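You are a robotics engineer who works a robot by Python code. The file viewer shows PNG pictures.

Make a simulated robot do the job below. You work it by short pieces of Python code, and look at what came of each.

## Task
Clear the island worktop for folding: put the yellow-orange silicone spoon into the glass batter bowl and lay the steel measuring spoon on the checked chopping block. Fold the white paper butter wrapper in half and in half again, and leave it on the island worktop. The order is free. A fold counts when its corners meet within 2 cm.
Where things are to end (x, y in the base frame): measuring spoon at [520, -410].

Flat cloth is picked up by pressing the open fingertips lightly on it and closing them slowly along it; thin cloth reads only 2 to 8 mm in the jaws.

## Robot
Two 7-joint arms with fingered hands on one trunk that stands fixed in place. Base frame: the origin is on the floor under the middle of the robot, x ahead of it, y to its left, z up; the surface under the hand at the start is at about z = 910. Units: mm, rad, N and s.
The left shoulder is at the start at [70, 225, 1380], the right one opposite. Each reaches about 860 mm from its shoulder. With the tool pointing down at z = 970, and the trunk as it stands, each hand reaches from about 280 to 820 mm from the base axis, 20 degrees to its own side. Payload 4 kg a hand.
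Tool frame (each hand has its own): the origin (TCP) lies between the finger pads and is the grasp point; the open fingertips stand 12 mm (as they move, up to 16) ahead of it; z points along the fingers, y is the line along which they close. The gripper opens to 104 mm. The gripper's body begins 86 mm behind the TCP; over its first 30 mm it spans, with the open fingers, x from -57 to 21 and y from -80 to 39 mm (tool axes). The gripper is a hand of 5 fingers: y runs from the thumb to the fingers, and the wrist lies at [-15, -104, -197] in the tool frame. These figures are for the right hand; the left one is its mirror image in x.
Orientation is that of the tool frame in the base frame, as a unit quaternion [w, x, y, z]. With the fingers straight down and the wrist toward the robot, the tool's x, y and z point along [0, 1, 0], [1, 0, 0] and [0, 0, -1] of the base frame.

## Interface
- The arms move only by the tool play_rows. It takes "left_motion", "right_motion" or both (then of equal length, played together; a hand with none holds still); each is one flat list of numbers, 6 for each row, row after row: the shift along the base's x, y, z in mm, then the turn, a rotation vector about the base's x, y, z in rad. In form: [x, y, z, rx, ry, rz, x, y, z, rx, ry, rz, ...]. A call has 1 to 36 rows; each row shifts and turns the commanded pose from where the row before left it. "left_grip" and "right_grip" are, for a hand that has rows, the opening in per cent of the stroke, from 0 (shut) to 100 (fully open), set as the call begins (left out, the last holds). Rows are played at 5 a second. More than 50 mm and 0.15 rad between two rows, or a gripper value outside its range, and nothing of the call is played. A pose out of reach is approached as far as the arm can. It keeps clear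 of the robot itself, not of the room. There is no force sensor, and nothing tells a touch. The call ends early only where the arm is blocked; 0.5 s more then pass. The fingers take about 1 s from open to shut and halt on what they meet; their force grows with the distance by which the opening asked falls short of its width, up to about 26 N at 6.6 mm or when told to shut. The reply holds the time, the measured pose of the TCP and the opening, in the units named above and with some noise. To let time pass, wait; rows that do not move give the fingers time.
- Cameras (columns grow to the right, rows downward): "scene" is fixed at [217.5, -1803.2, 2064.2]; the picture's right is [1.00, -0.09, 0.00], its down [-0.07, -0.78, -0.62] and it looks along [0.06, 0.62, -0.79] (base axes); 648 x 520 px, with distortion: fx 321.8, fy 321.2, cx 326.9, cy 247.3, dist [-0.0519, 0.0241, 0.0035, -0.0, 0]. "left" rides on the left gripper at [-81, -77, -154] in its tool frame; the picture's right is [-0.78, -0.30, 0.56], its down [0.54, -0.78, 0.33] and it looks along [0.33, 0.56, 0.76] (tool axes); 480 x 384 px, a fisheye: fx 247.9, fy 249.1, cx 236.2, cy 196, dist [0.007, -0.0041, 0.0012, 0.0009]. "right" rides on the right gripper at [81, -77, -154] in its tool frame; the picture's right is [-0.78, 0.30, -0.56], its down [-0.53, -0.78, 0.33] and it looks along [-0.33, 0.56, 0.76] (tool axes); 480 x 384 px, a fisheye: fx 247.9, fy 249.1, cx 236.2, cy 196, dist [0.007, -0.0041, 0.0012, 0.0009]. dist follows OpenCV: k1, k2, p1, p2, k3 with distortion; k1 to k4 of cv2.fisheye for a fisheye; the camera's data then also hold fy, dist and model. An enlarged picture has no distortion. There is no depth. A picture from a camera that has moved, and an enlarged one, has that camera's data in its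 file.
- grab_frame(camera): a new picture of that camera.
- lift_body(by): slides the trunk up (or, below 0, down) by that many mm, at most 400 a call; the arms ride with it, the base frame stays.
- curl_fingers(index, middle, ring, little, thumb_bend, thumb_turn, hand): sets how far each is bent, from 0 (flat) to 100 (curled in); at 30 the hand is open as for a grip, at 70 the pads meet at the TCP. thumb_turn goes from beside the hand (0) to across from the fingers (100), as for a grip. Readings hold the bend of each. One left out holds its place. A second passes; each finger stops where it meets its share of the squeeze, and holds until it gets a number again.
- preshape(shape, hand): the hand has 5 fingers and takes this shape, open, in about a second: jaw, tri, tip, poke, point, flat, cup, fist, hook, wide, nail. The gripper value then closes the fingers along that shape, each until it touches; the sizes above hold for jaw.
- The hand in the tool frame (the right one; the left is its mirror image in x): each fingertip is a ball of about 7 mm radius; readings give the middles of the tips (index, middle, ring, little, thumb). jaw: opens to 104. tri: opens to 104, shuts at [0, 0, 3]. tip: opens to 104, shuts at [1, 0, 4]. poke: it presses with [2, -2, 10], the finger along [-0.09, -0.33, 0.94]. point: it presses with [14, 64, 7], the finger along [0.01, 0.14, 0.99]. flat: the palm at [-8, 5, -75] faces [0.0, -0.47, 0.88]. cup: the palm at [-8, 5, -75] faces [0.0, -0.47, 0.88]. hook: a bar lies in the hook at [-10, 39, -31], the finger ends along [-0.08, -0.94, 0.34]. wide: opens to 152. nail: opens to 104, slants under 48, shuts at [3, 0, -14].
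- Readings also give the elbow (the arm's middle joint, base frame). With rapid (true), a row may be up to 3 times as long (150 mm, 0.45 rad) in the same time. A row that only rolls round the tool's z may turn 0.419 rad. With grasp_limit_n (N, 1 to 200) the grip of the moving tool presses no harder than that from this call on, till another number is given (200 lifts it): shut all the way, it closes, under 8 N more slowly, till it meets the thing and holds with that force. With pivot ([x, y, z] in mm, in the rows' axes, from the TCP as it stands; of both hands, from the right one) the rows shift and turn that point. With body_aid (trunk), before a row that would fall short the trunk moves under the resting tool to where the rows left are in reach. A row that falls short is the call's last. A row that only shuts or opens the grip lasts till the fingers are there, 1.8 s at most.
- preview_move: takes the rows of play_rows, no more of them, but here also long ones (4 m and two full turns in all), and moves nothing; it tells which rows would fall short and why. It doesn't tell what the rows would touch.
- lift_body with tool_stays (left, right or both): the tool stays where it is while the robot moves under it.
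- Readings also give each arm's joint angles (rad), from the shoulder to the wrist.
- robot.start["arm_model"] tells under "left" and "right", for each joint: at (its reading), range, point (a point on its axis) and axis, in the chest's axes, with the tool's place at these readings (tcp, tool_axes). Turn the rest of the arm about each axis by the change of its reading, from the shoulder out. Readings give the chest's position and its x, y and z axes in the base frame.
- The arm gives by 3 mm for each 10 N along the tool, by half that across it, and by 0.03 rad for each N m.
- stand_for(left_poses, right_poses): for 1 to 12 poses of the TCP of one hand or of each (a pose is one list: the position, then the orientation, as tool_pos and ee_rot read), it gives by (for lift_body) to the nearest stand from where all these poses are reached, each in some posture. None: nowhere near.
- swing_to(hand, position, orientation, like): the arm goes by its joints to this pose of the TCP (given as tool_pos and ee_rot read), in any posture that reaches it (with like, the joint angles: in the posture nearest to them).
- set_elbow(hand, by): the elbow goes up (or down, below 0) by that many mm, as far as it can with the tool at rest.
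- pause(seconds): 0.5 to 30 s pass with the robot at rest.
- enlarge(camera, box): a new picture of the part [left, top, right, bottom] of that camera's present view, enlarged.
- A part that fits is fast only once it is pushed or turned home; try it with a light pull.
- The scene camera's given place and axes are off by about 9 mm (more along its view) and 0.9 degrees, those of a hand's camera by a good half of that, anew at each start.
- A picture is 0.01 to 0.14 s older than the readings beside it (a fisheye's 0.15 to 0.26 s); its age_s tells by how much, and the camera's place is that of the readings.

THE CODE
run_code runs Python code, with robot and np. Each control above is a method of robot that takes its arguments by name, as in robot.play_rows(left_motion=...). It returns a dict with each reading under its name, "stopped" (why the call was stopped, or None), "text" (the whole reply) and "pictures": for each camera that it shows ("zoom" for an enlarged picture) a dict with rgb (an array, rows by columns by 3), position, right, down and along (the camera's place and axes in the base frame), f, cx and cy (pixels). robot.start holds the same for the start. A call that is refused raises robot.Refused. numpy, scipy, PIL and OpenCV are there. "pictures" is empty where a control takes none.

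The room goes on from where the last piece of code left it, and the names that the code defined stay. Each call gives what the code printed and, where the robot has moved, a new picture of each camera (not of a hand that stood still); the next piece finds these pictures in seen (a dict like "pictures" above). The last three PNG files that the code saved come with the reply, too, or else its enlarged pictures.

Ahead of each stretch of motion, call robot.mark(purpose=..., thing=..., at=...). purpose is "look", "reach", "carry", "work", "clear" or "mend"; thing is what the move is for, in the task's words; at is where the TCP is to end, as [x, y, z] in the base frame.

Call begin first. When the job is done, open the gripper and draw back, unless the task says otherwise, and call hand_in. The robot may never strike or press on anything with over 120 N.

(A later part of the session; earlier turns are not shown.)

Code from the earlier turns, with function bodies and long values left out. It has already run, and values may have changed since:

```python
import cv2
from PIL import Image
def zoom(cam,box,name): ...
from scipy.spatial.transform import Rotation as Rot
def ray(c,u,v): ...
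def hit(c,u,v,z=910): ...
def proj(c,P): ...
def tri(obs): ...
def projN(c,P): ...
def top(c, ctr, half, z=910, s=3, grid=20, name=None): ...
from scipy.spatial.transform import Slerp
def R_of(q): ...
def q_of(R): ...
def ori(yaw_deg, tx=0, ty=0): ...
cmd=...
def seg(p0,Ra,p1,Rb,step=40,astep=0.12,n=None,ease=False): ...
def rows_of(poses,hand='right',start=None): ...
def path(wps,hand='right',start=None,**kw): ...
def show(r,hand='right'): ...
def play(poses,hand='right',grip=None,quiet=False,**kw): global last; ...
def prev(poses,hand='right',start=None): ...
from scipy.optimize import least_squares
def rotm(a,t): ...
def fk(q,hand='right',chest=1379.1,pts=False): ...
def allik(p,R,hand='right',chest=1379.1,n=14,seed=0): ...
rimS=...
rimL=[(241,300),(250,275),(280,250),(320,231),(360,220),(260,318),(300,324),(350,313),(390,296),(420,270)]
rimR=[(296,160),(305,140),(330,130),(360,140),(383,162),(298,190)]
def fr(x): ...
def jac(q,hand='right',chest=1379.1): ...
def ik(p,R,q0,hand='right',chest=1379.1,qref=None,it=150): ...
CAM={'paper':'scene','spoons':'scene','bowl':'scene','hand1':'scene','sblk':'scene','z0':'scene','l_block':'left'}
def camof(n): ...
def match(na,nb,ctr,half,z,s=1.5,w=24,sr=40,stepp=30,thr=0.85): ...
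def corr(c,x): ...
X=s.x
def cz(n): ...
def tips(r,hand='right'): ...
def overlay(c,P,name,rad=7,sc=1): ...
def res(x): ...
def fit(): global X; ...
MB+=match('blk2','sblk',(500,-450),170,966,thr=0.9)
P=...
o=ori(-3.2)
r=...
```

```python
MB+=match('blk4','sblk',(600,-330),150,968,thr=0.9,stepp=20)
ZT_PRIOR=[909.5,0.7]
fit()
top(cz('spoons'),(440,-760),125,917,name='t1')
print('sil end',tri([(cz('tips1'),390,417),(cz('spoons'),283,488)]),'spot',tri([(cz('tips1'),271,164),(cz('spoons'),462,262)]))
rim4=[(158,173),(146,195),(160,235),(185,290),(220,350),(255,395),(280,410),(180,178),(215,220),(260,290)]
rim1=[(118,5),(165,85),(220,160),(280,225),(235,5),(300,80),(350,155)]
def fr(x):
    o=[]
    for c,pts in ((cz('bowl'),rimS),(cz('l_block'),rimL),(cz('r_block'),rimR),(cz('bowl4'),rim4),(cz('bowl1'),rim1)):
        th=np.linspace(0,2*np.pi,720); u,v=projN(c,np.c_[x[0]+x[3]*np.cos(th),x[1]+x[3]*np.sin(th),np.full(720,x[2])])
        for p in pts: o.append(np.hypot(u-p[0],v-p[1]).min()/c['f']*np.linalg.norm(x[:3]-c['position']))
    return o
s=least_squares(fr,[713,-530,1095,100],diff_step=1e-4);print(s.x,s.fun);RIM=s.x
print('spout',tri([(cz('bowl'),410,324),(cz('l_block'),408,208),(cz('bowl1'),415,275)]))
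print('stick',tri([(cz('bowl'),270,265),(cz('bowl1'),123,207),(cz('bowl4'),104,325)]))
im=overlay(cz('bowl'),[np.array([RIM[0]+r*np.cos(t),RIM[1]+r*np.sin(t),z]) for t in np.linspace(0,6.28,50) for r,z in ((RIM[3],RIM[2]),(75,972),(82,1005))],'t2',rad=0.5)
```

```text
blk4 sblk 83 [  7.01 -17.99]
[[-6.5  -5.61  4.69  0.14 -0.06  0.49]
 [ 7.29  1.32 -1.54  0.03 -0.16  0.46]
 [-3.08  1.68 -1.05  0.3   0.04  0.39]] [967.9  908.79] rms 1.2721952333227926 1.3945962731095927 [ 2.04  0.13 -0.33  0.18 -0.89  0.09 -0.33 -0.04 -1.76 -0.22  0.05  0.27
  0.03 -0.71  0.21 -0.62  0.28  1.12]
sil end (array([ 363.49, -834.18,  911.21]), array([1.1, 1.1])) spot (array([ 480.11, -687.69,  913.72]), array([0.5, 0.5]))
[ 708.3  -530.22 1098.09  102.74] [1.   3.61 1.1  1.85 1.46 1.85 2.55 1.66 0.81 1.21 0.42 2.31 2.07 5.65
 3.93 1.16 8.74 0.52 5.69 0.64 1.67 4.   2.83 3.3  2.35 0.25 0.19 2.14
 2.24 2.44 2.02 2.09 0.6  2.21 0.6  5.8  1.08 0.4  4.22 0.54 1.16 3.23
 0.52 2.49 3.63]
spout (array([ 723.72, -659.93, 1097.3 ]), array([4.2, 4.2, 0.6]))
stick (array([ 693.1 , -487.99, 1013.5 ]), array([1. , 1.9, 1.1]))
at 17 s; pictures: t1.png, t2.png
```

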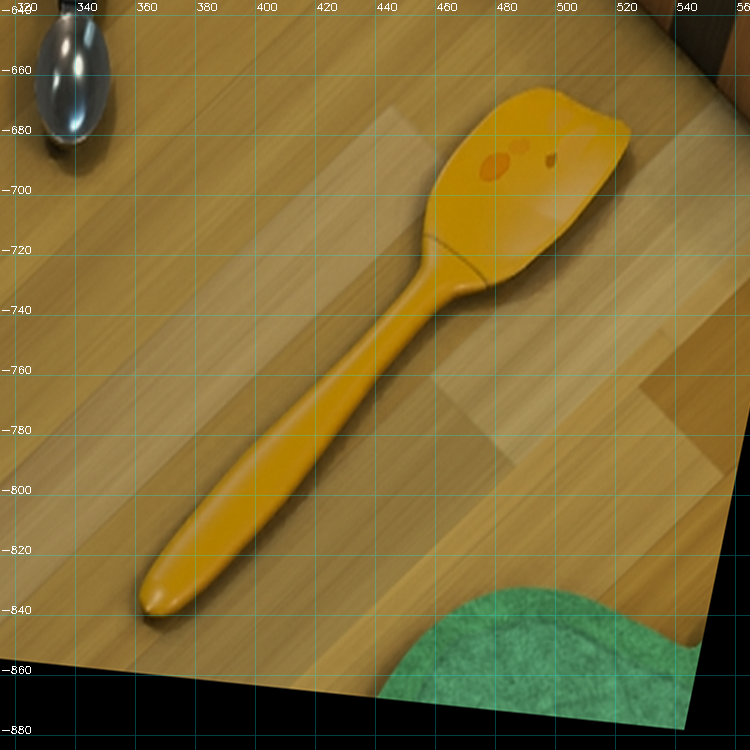

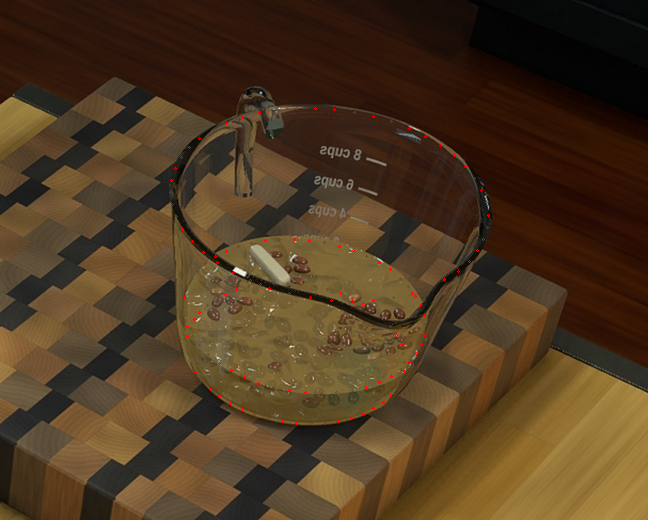

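```python
from scipy.interpolate import CubicSpline, PchipInterpolator
def flow(wps,hand='right',n=None,step=38,astep=0.11,start=None,ease=0.6):
    # smooth path through waypoints [(p,R),...] from the commanded pose
    p0,Ra=start or cmd[hand]
    Ps=np.array([p0]+[w[0] for w in wps],float); Rs=[Ra]+[w[1] for w in wps]
    d=[max(np.linalg.norm(Ps[i+1]-Ps[i])/step,(Rs[i+1]*Rs[i].inv()).magnitude()/astep,1e-3) for i in range(len(wps))]
    s=np.r_[0,np.cumsum(d)]
    f=PchipInterpolator(s,Ps); sl=Slerp(s,Rot.concatenate(Rs))
    n=n or int(np.ceil(s[-1]*(1+ease*0.25)))+1
    t=np.arange(1,n+1)/n; t=(1-ease)*t+ease*(3*t*t-2*t**3); t=np.clip(t*s[-1],0,s[-1])
    out=[(f(x),sl(x)) for x in t]
    r=np.array(rows_of(out,hand,start)).reshape(-1,6)
    if np.linalg.norm(r[:,:3],axis=1).max()>49 or np.linalg.norm(r[:,3:],axis=1).max()>0.147: return flow(wps,hand,n+1,step,astep,start,ease)
    return out
robot.mark(purpose='reach',thing='yellow-orange silicone spoon',at=[396,-800,923])
P=flow([((521,-407,1012),ori(-3.2)),((500,-470,1040),ori(-10)),((420,-720,1020),ori(-35)),((397,-797,975),ori(-41)),((396,-800,948),ori(-41))])
print(len(P)); pr=robot.preview_move(right_motion=rows_of(P)); print(pr['text'])
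if 'short' not in pr['text'].split('\n')[0] or 'no' in pr['text'].split('\n')[0][:30]:
    r=play(P)
    zoom('right',[150,170,290,310],'ss1')
    zoom('scene',[320,195,380,243],'sss1');CAM['sss1']='scene'
    zoom('scene',[335,145,395,193],'sms5');CAM['sms5']='scene'
```

```text
16
every row is in reach
right fingertips at the last pose, as now bent (base frame): [[420.0, -809.0, 944.0], [408.0, -822.0, 944.0], [375.0, -814.0, 1004.0], [367.0, -822.0, 1010.0], [377.0, -784.0, 945.0]]
t 20.8 stopped None pos [ 396.1 -800.7  946. ] err [ 0.1 -0.7 -2. ] rot err(deg) [ 0.1  -0.21  0.18] w 34.9
 bend [57.0, 57.0, 95.0, 96.0, 56.0, 100.0] joints [0.171, 1.007, 0.232, 0.675, 1.025, -0.744, -0.197] elbow [117.7, -503.3, 1214.9] chest [0.4, -0.1, 1380.0]
 tips [[420.3, -809.8, 942.2], [407.7, -822.8, 942.2], [374.7, -815.9, 1001.8], [366.5, -822.9, 1008.0], [377.2, -784.0, 943.5]]
ss1 (480, 480, 3) 764.0 298.5 85.1
sss1 (520, 648, 3) 3455.9 74.7 565.9
sms5 (520, 648, 3) 3407.4 -82.7 1097.7
at 21 s; pictures: scene, right, ss1.png, sss1.png, sms5.png
```

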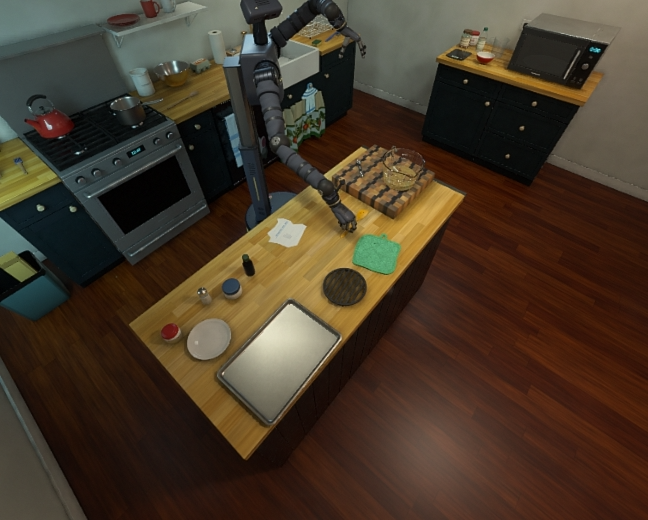

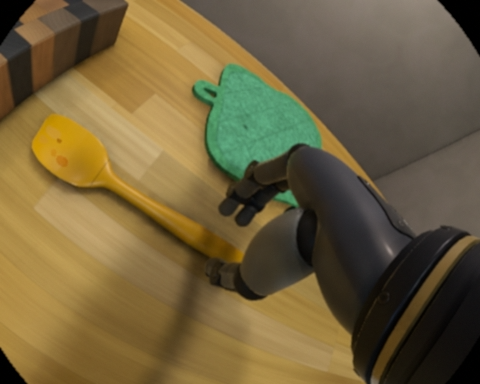

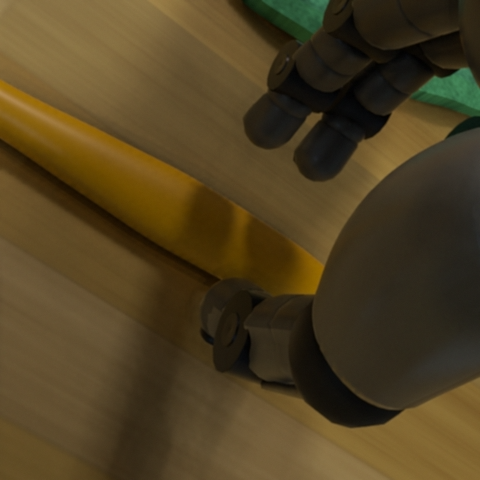

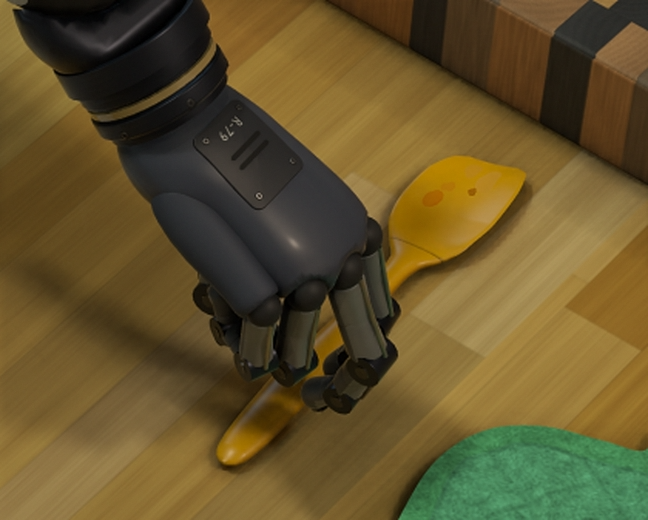

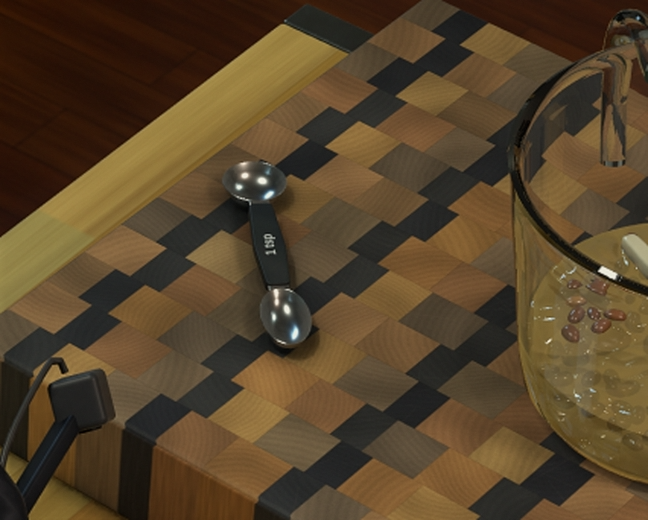

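```python
print('meas spoon',hit(cz('sms5'),269,245,980),hit(cz('sms5'),252,162,980),hit(cz('sms5'),290,346,980))
zoom('right',[20,90,250,290],'ss2')
c=corr(seen['right'],X[6:12])
print('spot',tri([(c,62,161),(cz('spoons'),462,262)]),'neck',tri([(c,112,180),(cz('spoons'),437,318)]))
top(cz('ss1'),(396,-800),60,914,s=6,grid=10,name='t1');
```

```text
meas spoon [ 521.14 -409.77  980.  ] [ 523.51 -341.11  980.  ] [ 518.57 -488.99  980.  ]
ss2 (480, 480, 3) 353.2 458.8 254.6
spot (array([ 482.24, -688.61,  916.86]), array([2.5, 2.5])) neck (array([ 462.14, -728.76,  916.74]), array([2.2, 2.2]))
at 21 s; pictures: ss2.png, t1.png
```

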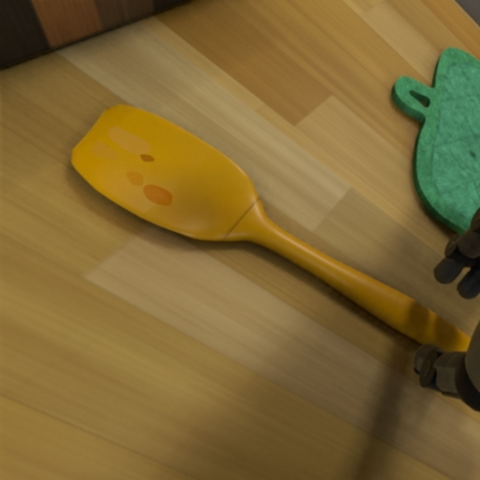

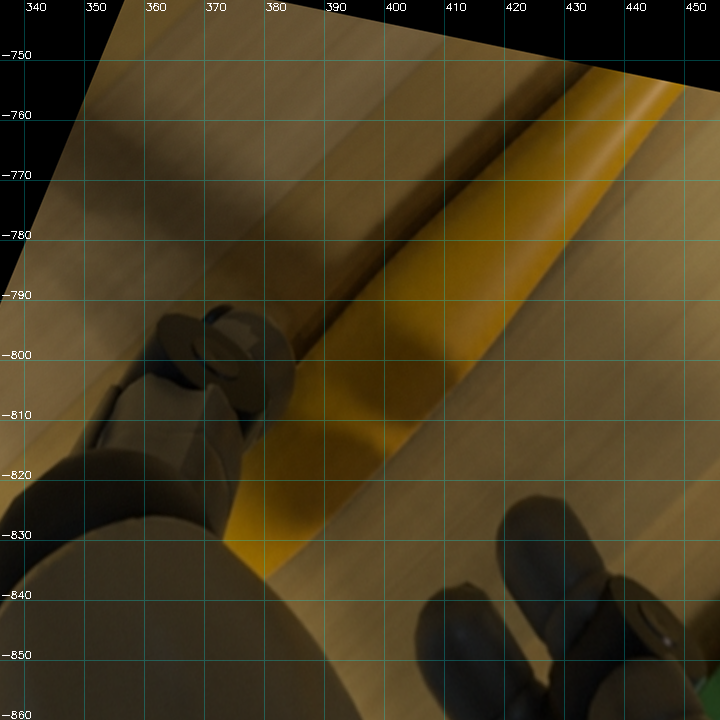

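```python
o=ori(-41)
r=play([((397.5,-800.5,937),o),((398,-800.5,928),o),((398,-800.5,924.3),o)])
r=play([((398,-800.5,924.3),o)]*4,grip=0,grasp_limit_n=14)
print(r['right_fingertips'])
zoom('right',[150,170,290,310],'ss3');
```

```text
t 21.8 stopped None pos [ 398.8 -799.7  923.5] err [ 0.8  0.8 -0.8] rot err(deg) [ 0.2  -0.16  0.18] w 34.9
 bend [57.0, 57.0, 95.0, 96.0, 56.0, 100.0] joints [0.276, 0.972, 0.202, 0.541, 1.033, -0.695, -0.304] elbow [138.6, -499.4, 1210.2] chest [0.8, -0.1, 1380.0]
 tips [[423.0, -808.8, 919.6], [410.4, -821.8, 919.7], [377.4, -815.0, 979.3], [369.3, -822.0, 985.4], [379.9, -783.0, 921.0]]
t 23.7 stopped None pos [ 399.5 -801.   923.4] err [ 1.5 -0.5 -0.9] rot err(deg) [ 0.1  -0.21  0.18] w 8.6
 bend [68.0, 67.0, 98.0, 98.0, 66.0, 100.0] joints [0.272, 0.972, 0.202, 0.548, 1.03, -0.696, -0.297] elbow [135.9, -498.2, 1209.2] chest [0.3, 0.7, 1380.5]
 tips [[413.0, -802.5, 919.1], [401.1, -814.3, 919.5], [377.2, -815.1, 982.4], [370.2, -823.9, 988.6], [389.1, -792.0, 921.0]]
[[7.7, 11.2, 4.3], [-9.0, 9.9, 3.9], [-25.0, -7.6, -59.1], [-36.2, -7.1, -65.3], [0.0, -13.8, 2.4]]
ss3 (480, 480, 3) 764.0 298.5 85.1
at 24 s; pictures: scene, right, ss3.png
```

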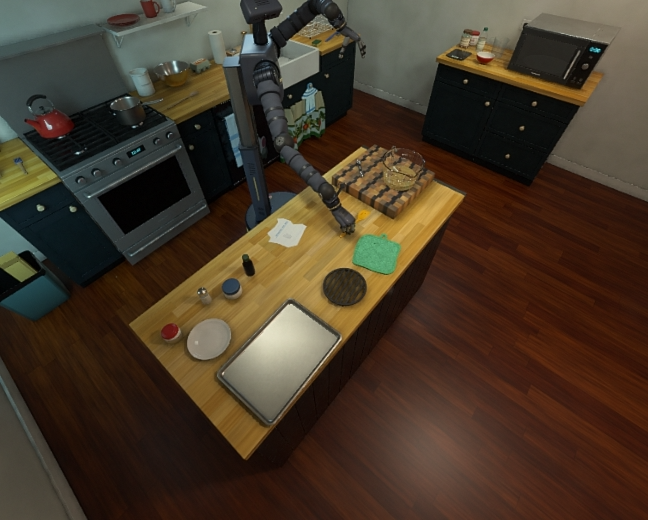

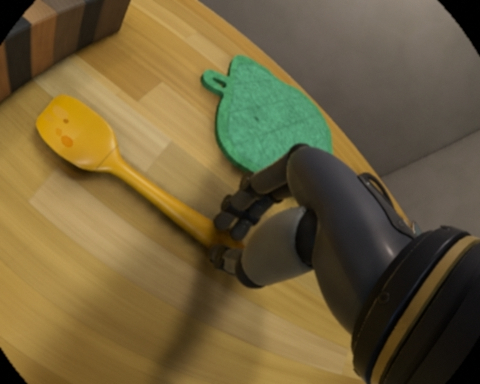

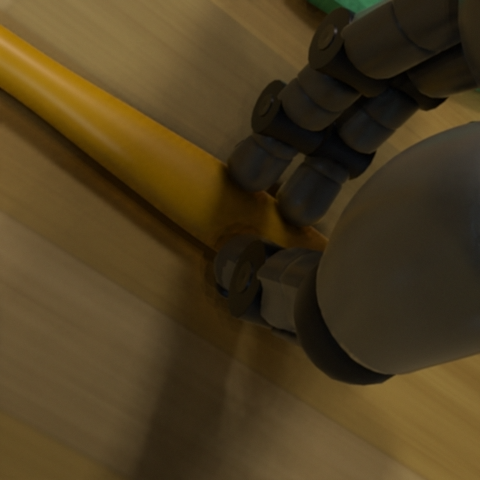

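```python
robot.mark(purpose='carry',thing='yellow-orange silicone spoon',at=[705,-600,1105])
o=ori(-41)
r=play([((398,-800.5,z),o) for z in (928,934,942,950)])
print(r['right_fingertips'])
zoom('right',[150,170,290,310],'ss4');zoom('scene',[320,195,380,243],'sss4');CAM['sss4']='scene'
```

```text
t 25.0 stopped None pos [ 398.2 -799.8  948.7] err [ 0.2  0.7 -1.3] rot err(deg) [ 0.1  -0.21  0.18] w 0.0
 bend [70.0, 71.0, 95.0, 96.0, 70.0, 100.0] joints [0.173, 1.009, 0.232, 0.684, 1.016, -0.75, -0.183] elbow [118.4, -507.7, 1213.8] chest [0.2, -0.9, 1379.7]
 tips [[407.8, -796.5, 945.2], [395.7, -808.4, 944.8], [376.5, -814.9, 1004.0], [367.2, -821.7, 1010.9], [393.7, -796.2, 946.1]]
[[8.8, 5.1, 3.5], [-8.2, 3.7, 3.9], [-25.4, -6.5, -55.4], [-36.6, -9.0, -62.3], [-0.2, -5.8, 2.6]]
ss4 (480, 480, 3) 764.0 298.5 85.1
sss4 (520, 648, 3) 3455.9 74.7 565.9
at 25 s; pictures: scene, right, ss4.png, sss4.png
```

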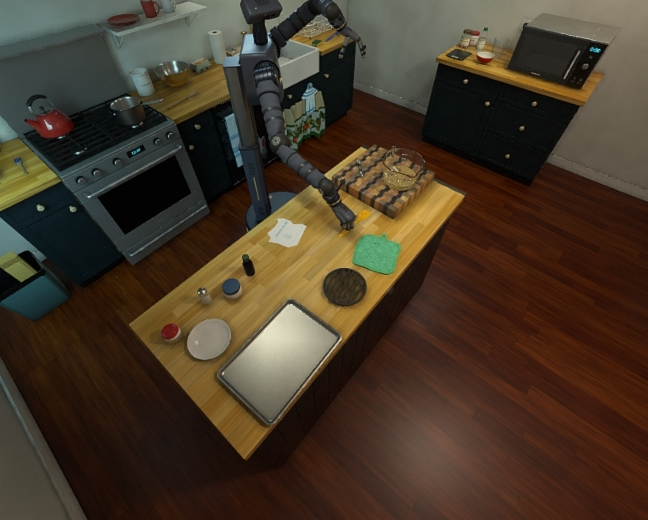

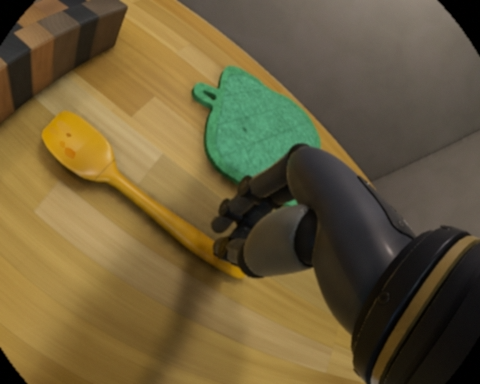

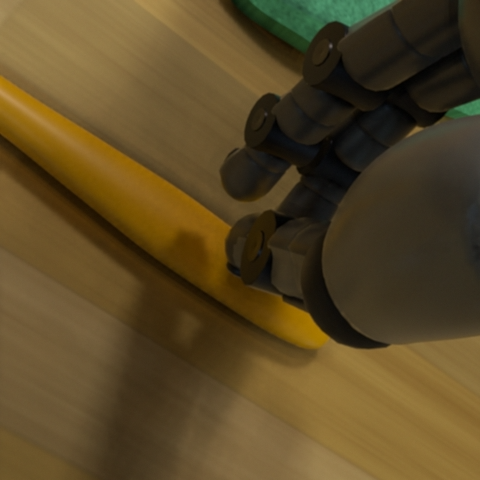

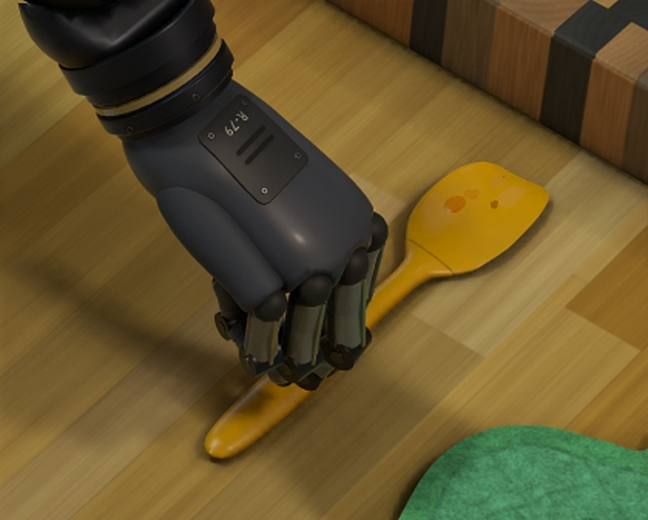

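```python
robot.mark(purpose='mend',thing='yellow-orange silicone spoon',at=[438,-760,915])
top(cz('sss4'),(440,-760),110,914,name='t1')
zoom('right',[20,90,270,300],'ss5')
top(cz('ss5'),(440,-760),110,914,name='t2')
r=robot.preshape(shape='nail',hand='right'); last=r; show(r); print(r['right_fingertips'])
```

```text
ss5 (480, 480, 3) 332.1 431.4 242.2
t 25.9 stopped None pos [ 398.3 -799.9  948.8] err [ 0.3  0.6 -1.2] rot err(deg) [ 0.1  -0.21  0.18] w 94.2
 bend [33.0, 91.0, 95.0, 97.0, 35.0, 98.0] joints [0.175, 1.009, 0.232, 0.684, 1.016, -0.75, -0.185] elbow [118.4, -507.7, 1213.8] chest [0.3, -0.7, 1379.7]
 tips [[439.2, -833.1, 944.6], [387.5, -802.5, 992.6], [378.1, -813.2, 1004.6], [367.6, -821.5, 1011.7], [354.5, -763.7, 946.8]]
[[1.6, 52.7, 4.3], [-8.9, -6.4, -43.8], [-23.0, -6.5, -55.9], [-36.2, -9.0, -63.0], [-1.2, -56.8, 1.9]]
at 26 s; pictures: scene, right, t1.png, ss5.png, t2.png
```

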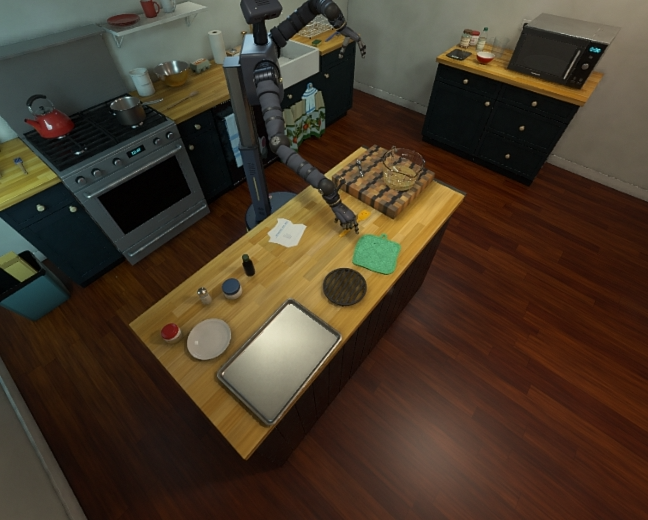

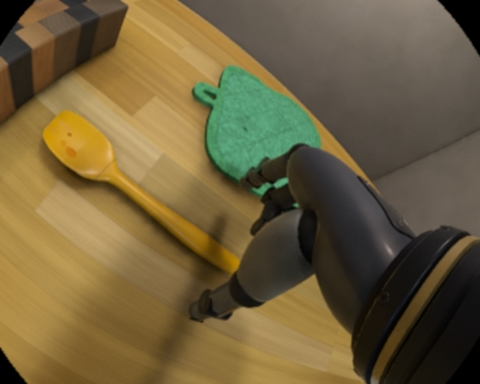

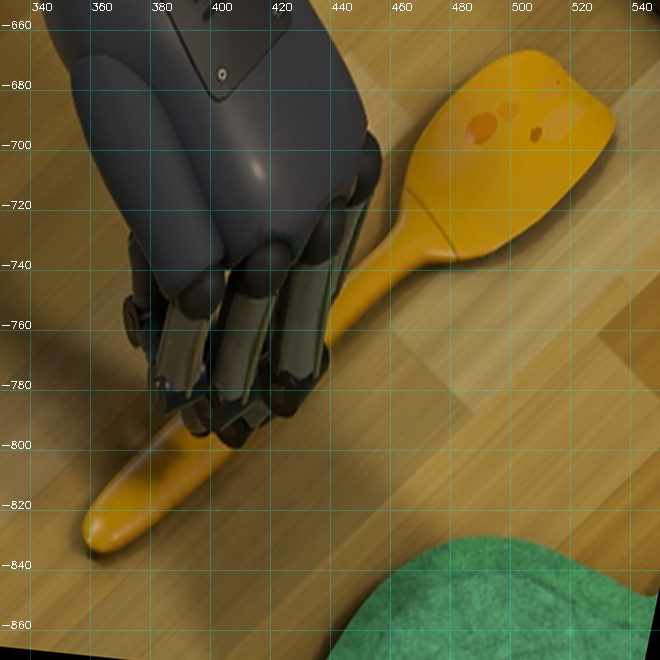

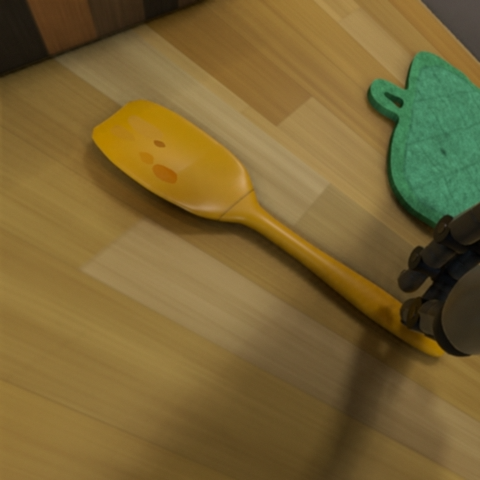

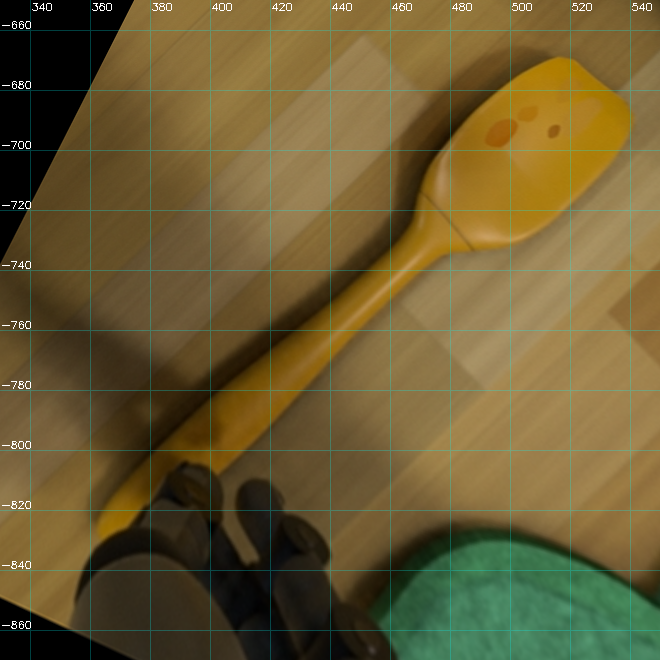

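```python
robot.mark(purpose='reach',thing='yellow-orange silicone spoon',at=[448,-750,914])
r=play(flow([((435,-763,944),ori(-45.5)),((447.5,-751.5,934),ori(-47.2))],n=6),grip=23)
print(r['right_fingertips'])
zoom('right',[150,170,290,310],'ss6');zoom('scene',[320,195,380,243],'sss6');CAM['sss6']='scene'
overlay(cz('ss6'),tips(r)[[0,4]],'t1',sc=1.3);
```

```text
t 28.9 stopped None pos [ 447.2 -751.2  933.2] err [-0.3  0.3 -0.8] rot err(deg) [-0.04  0.11  0.02] w 27.5
 bend [71.0, 93.0, 95.0, 96.0, 50.0, 100.0] joints [0.218, 0.927, 0.127, 0.84, 0.703, -0.778, 0.257] elbow [131.9, -491.2, 1192.8] chest [0.5, -0.7, 1379.7]
 tips [[462.4, -762.4, 947.2], [438.6, -753.5, 980.5], [425.2, -762.2, 988.2], [414.7, -769.1, 995.6], [433.1, -732.6, 948.1]]
[[3.5, 18.5, -14.0], [-7.9, -4.2, -47.3], [-23.7, -6.9, -55.0], [-36.1, -9.0, -62.3], [2.3, -23.2, -14.9]]
ss6 (480, 480, 3) 764.0 298.5 85.1
sss6 (520, 648, 3) 3455.9 74.7 565.9
at 29 s; pictures: scene, right, ss6.png, sss6.png, t1.png
```

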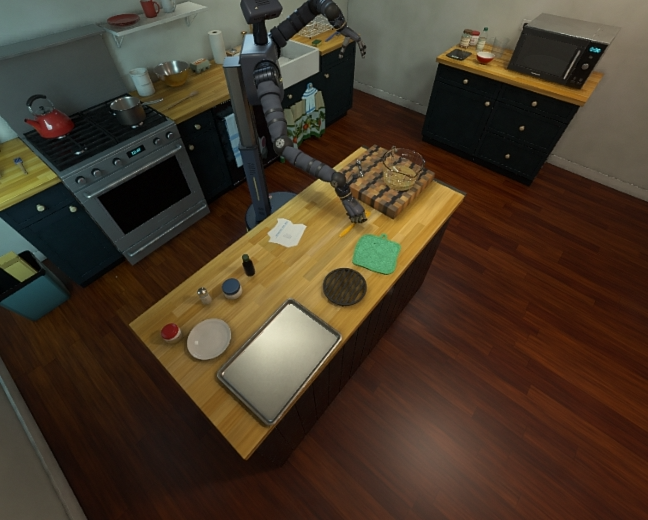

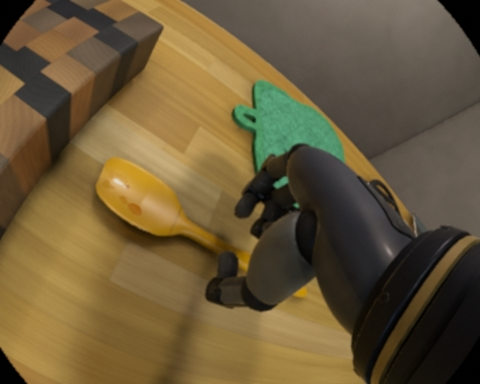

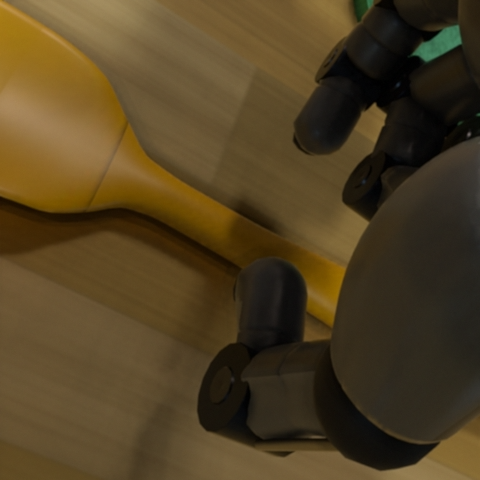

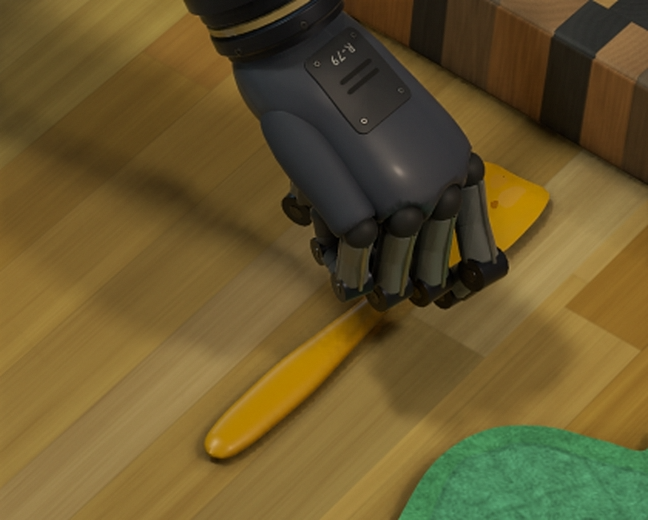

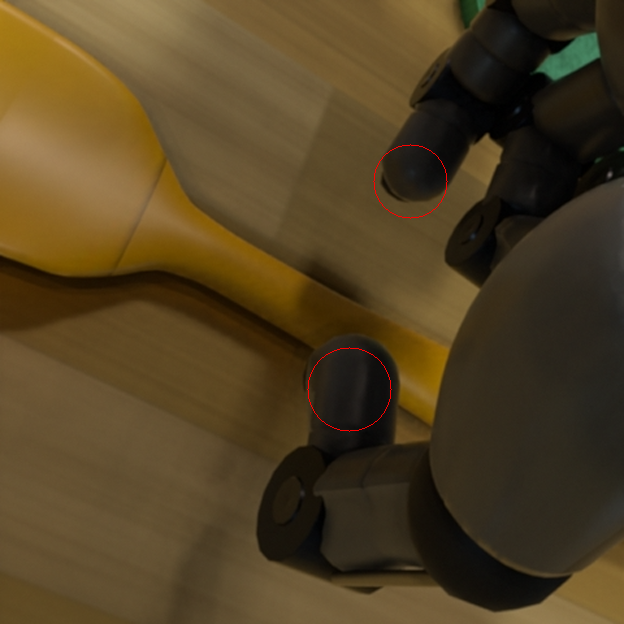

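```python
o=ori(-47.2)
r=play([((448.3,-754.3,z),o) for z in (922,912,906.5,904.5)])
print(r['right_fingertips'])
zoom('right',[150,170,290,310],'ss7');
```

```text
t 30.0 stopped None pos [ 448.2 -755.4  908. ] err [-0.1 -1.1  3.5] rot err(deg) [-0.15  0.06  0.02] w 24.3
 bend [72.0, 93.0, 95.0, 96.0, 50.0, 100.0] joints [0.302, 0.888, 0.096, 0.686, 0.716, -0.695, 0.164] elbow [152.0, -482.4, 1187.7] chest [-0.9, 1.4, 1380.0]
 tips [[463.4, -766.6, 922.0], [439.8, -757.4, 956.0], [425.3, -766.5, 964.3], [415.7, -773.2, 970.4], [436.7, -738.9, 923.1]]
[[3.5, 18.5, -14.0], [-7.6, -4.2, -48.0], [-24.5, -7.4, -56.2], [-36.1, -9.0, -62.3], [2.7, -19.9, -15.1]]
ss7 (480, 480, 3) 764.0 298.5 85.1
at 31 s; pictures: scene, right, ss7.png
```

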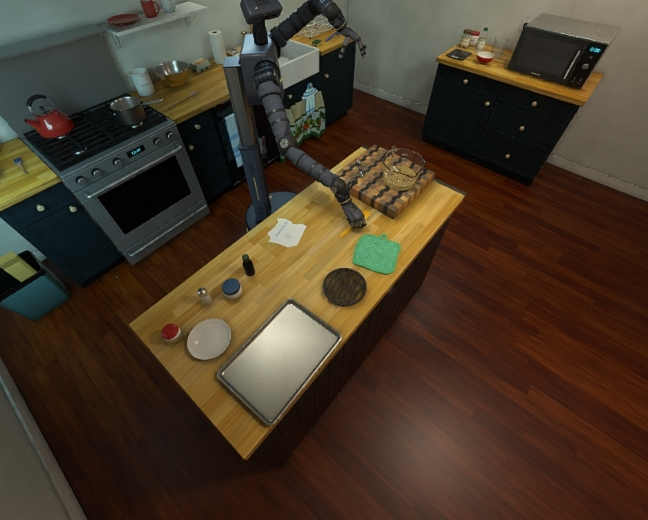

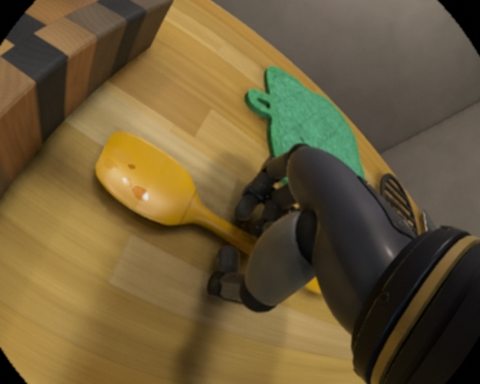

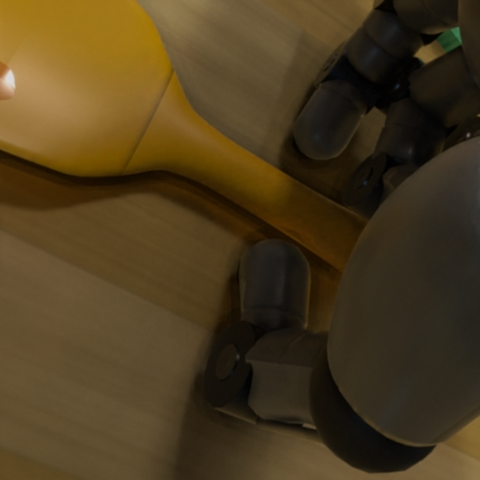

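```python
o=ori(-47.2)
r=play([((448.3,-754.3,906.5),o)]*5,grip=0,grasp_limit_n=6)
print(r['right_fingertips'])
zoom('right',[150,170,290,310],'ss8');
```

```text
t 32.0 stopped None pos [ 447.6 -754.4  906.2] err [-0.7 -0.1 -0.3] rot err(deg) [-0.04  0.11  0.02] w 16.7
 bend [73.0, 98.0, 100.0, 100.0, 50.0, 100.0] joints [0.298, 0.888, 0.096, 0.693, 0.714, -0.696, 0.169] elbow [150.7, -482.6, 1189.8] chest [-0.4, 0.8, 1379.4]
 tips [[459.9, -763.1, 920.4], [439.5, -756.7, 961.1], [425.4, -766.0, 967.6], [415.7, -772.3, 974.1], [438.2, -739.0, 921.3]]
[[3.1, 14.7, -14.2], [-7.6, -3.9, -54.9], [-24.3, -6.6, -61.4], [-35.7, -8.6, -67.8], [3.6, -17.7, -15.1]]
ss8 (480, 480, 3) 764.0 298.5 85.1
at 32 s; pictures: scene, right, ss8.png
```

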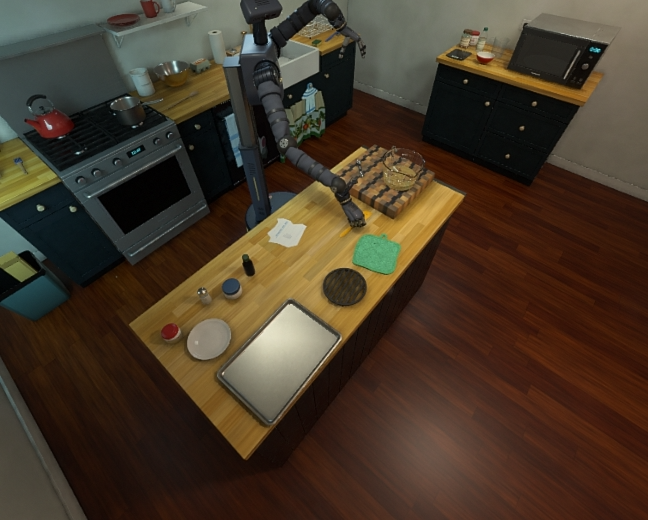

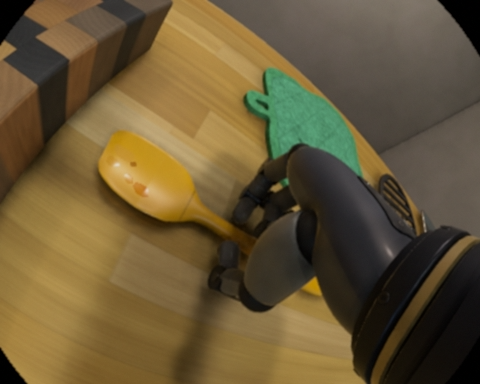

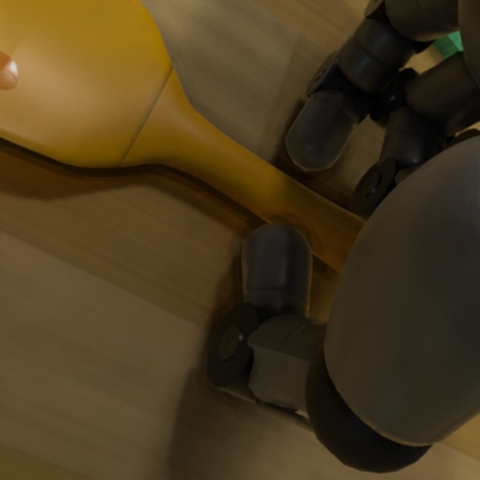

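```python
o=ori(-47.2)
r=play([((448.3,-754.3,906.5),o)]*4,grip=0,grasp_limit_n=10)
print(r['right_fingertips'])
zoom('right',[150,170,290,310],'ss8');
```

```text
t 32.9 stopped None pos [ 447.9 -754.3  906.7] err [-0.4  0.   0.2] rot err(deg) [0.   0.   0.02] w 15.4
 bend [73.0, 100.0, 100.0, 100.0, 50.0, 100.0] joints [0.298, 0.888, 0.096, 0.695, 0.714, -0.696, 0.169] elbow [150.7, -482.6, 1189.8] chest [-0.3, 1.0, 1379.4]
 tips [[459.5, -763.4, 919.7], [441.1, -757.7, 964.9], [426.0, -767.8, 972.4], [416.7, -775.5, 976.6], [438.5, -738.9, 921.8]]
[[2.3, 14.6, -13.0], [-7.3, -2.1, -58.2], [-25.2, -5.0, -65.7], [-37.3, -5.7, -69.9], [3.6, -17.7, -15.1]]
ss8 (480, 480, 3) 764.0 298.5 85.1
at 33 s; pictures: scene, ss8.png
```

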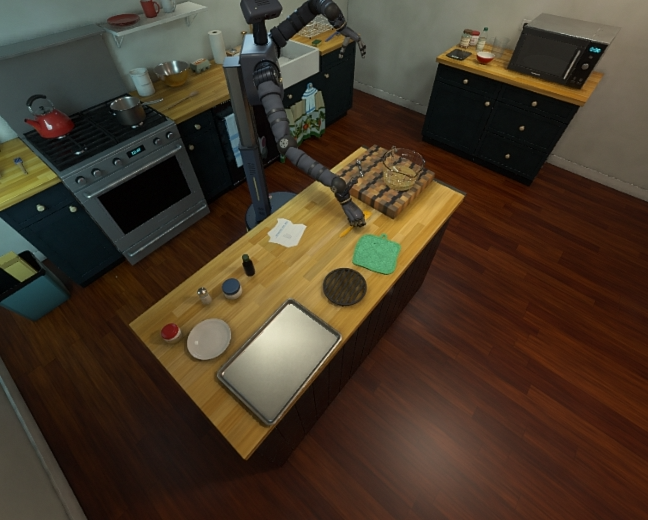

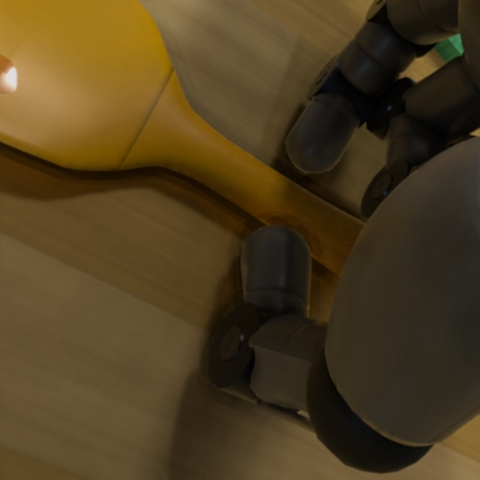

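```python
def bright(z,name,g=0.6,sc=1.5):
    im=(255*(z['rgb']/255.)**g).astype('uint8'); im=cv2.resize(im,None,fx=sc,fy=sc,interpolation=cv2.INTER_CUBIC); Image.fromarray(im).save(name+'.png')
z=zoom('right',[205,195,275,270],'ss9');bright(z,'t1',0.5)
z=zoom('scene',[340,203,375,231],'sss9');CAM['sss9']='scene';bright(z,'t2',0.6,1.2)
```

```text
ss9 (480, 480, 3) 1534.4 215.0 6.2
sss9 (520, 648, 3) 4795.6 -132.9 714.0
at 33 s; pictures: t1.png, sss9.png, t2.png
```

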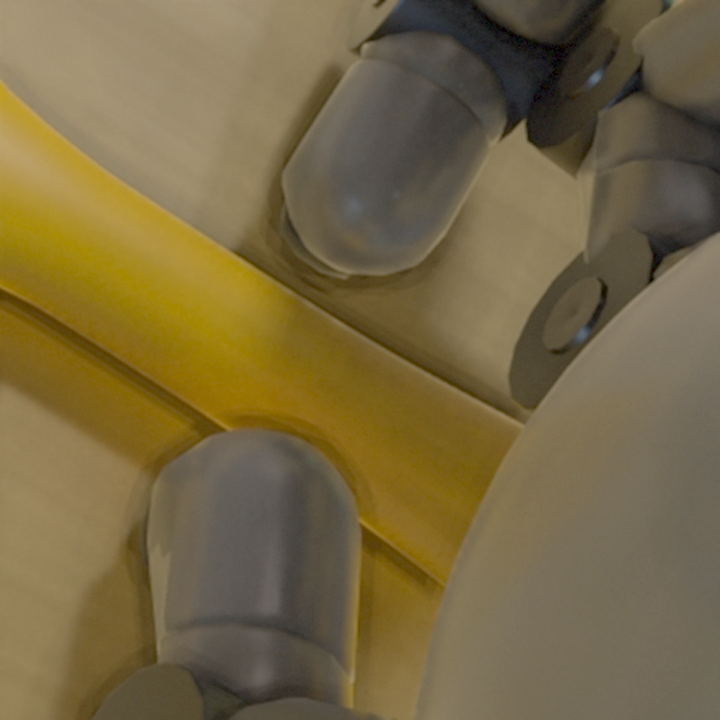

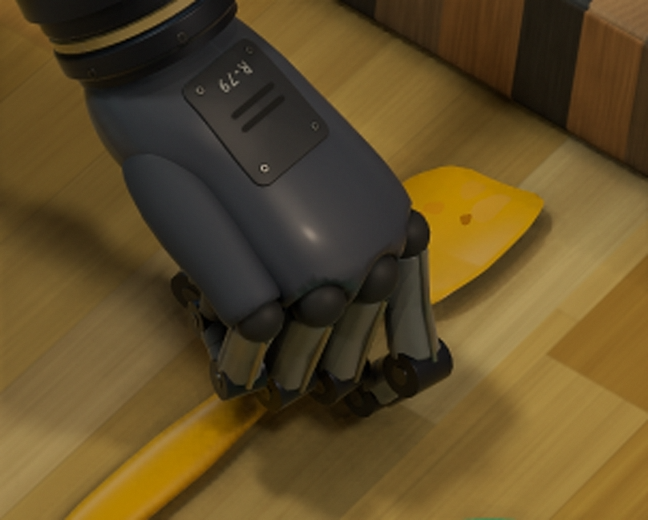

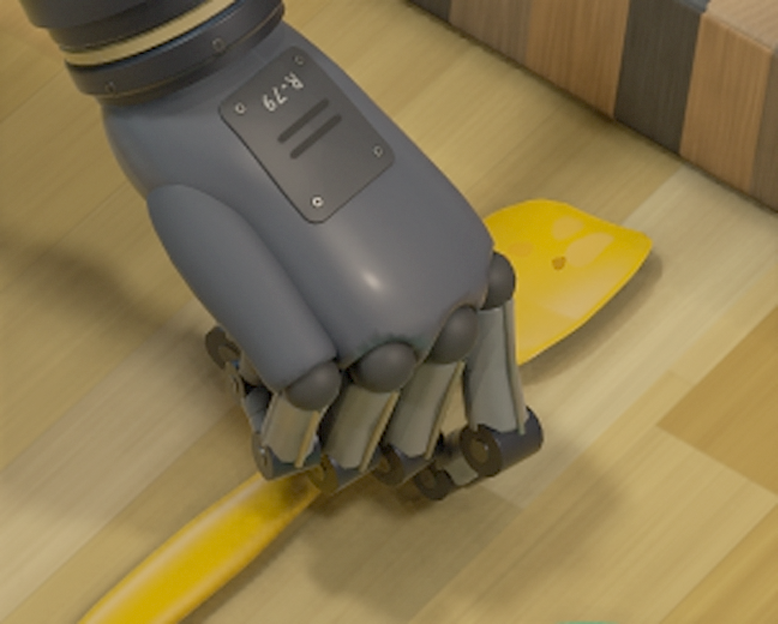

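```python
o=ori(-47.2)
r=play([((447.6,-753.6,907.8),o)]*4,grip=0,grasp_limit_n=12)
print(r['right_fingertips'])
z=zoom('right',[190,185,285,280],'ss9');bright(z,'t1',0.5)
```

```text
t 33.9 stopped None pos [ 447.9 -753.9  908.9] err [ 0.3 -0.3  1.1] rot err(deg) [-0.06 -0.15  0.02] w 15.3
 bend [73.0, 100.0, 100.0, 100.0, 50.0, 100.0] joints [0.276, 0.89, 0.103, 0.723, 0.709, -0.705, 0.19] elbow [145.8, -483.2, 1188.3] chest [-0.1, 0.7, 1379.4]
 tips [[459.5, -763.0, 921.9], [441.0, -757.3, 967.1], [425.8, -767.1, 975.1], [416.5, -775.0, 978.7], [438.6, -739.7, 923.1]]
[[2.3, 14.6, -13.0], [-7.3, -2.1, -58.2], [-25.1, -5.2, -66.2], [-37.3, -5.7, -69.9], [2.9, -16.7, -14.2]]
ss9 (480, 480, 3) 1191.4 233.0 55.0
at 34 s; pictures: scene, ss9.png, t1.png
```

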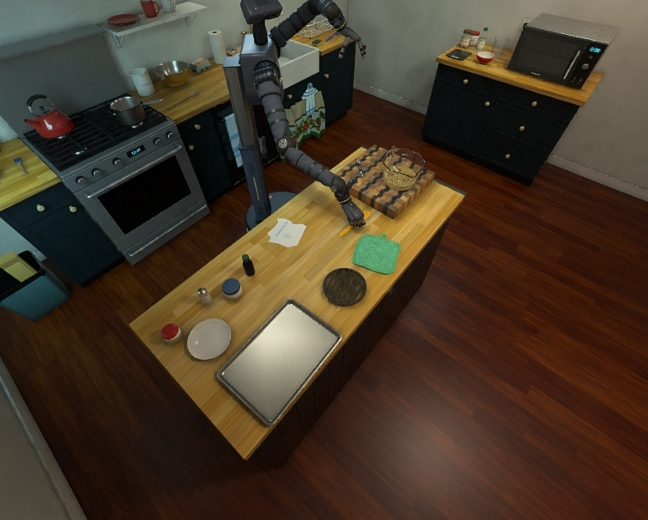

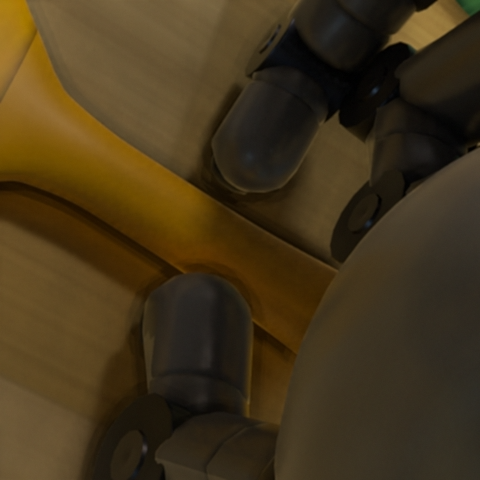

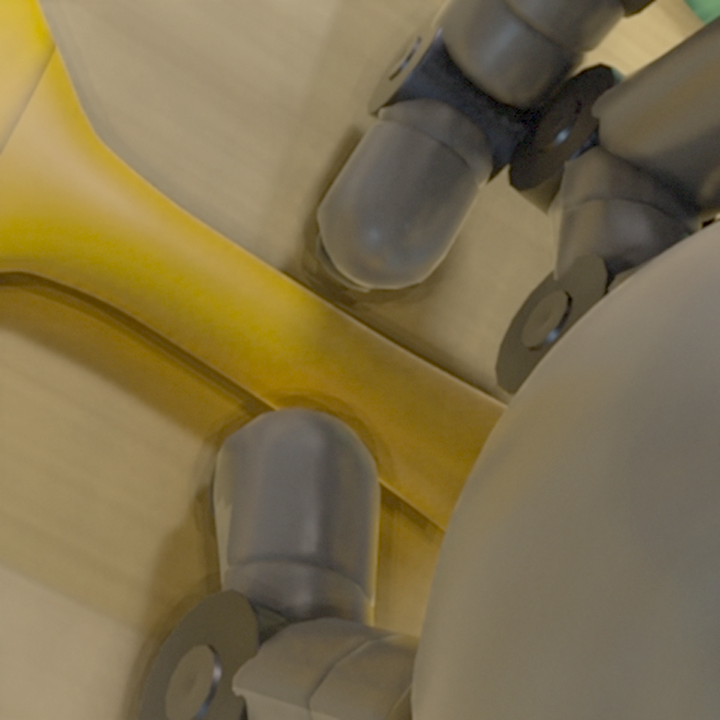

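```python
robot.mark(purpose='carry',thing='yellow-orange silicone spoon',at=[705,-550,1055])
o=ori(-47.2)
r=play([((447.6,-753.6,z),o) for z in (912,919,927,935)])
print(r['right_fingertips'])
z=zoom('right',[190,185,285,280],'ss9');zoom('scene',[320,195,380,243],'sss6');
```

```text
t 35.0 stopped None pos [ 447.4 -752.2  935.8] err [-0.2  1.4  0.8] rot err(deg) [-0.17 -0.19  0.02] w 15.3
 bend [73.0, 100.0, 100.0, 100.0, 50.0, 100.0] joints [0.22, 0.929, 0.131, 0.836, 0.705, -0.78, 0.25] elbow [131.1, -491.0, 1193.8] chest [-0.4, 0.8, 1379.4]
 tips [[459.0, -761.3, 948.9], [440.4, -755.4, 994.0], [425.2, -765.2, 1002.0], [415.9, -773.2, 1005.7], [438.1, -737.9, 949.9]]
[[2.3, 14.6, -13.0], [-7.3, -2.1, -58.2], [-25.1, -5.2, -66.2], [-37.3, -5.7, -69.9], [2.9, -16.7, -14.2]]
ss9 (480, 480, 3) 1191.4 233.0 55.0
sss6 (520, 648, 3) 3455.9 74.7 565.9
at 35 s; pictures: scene, right, ss9.png, sss6.png
```

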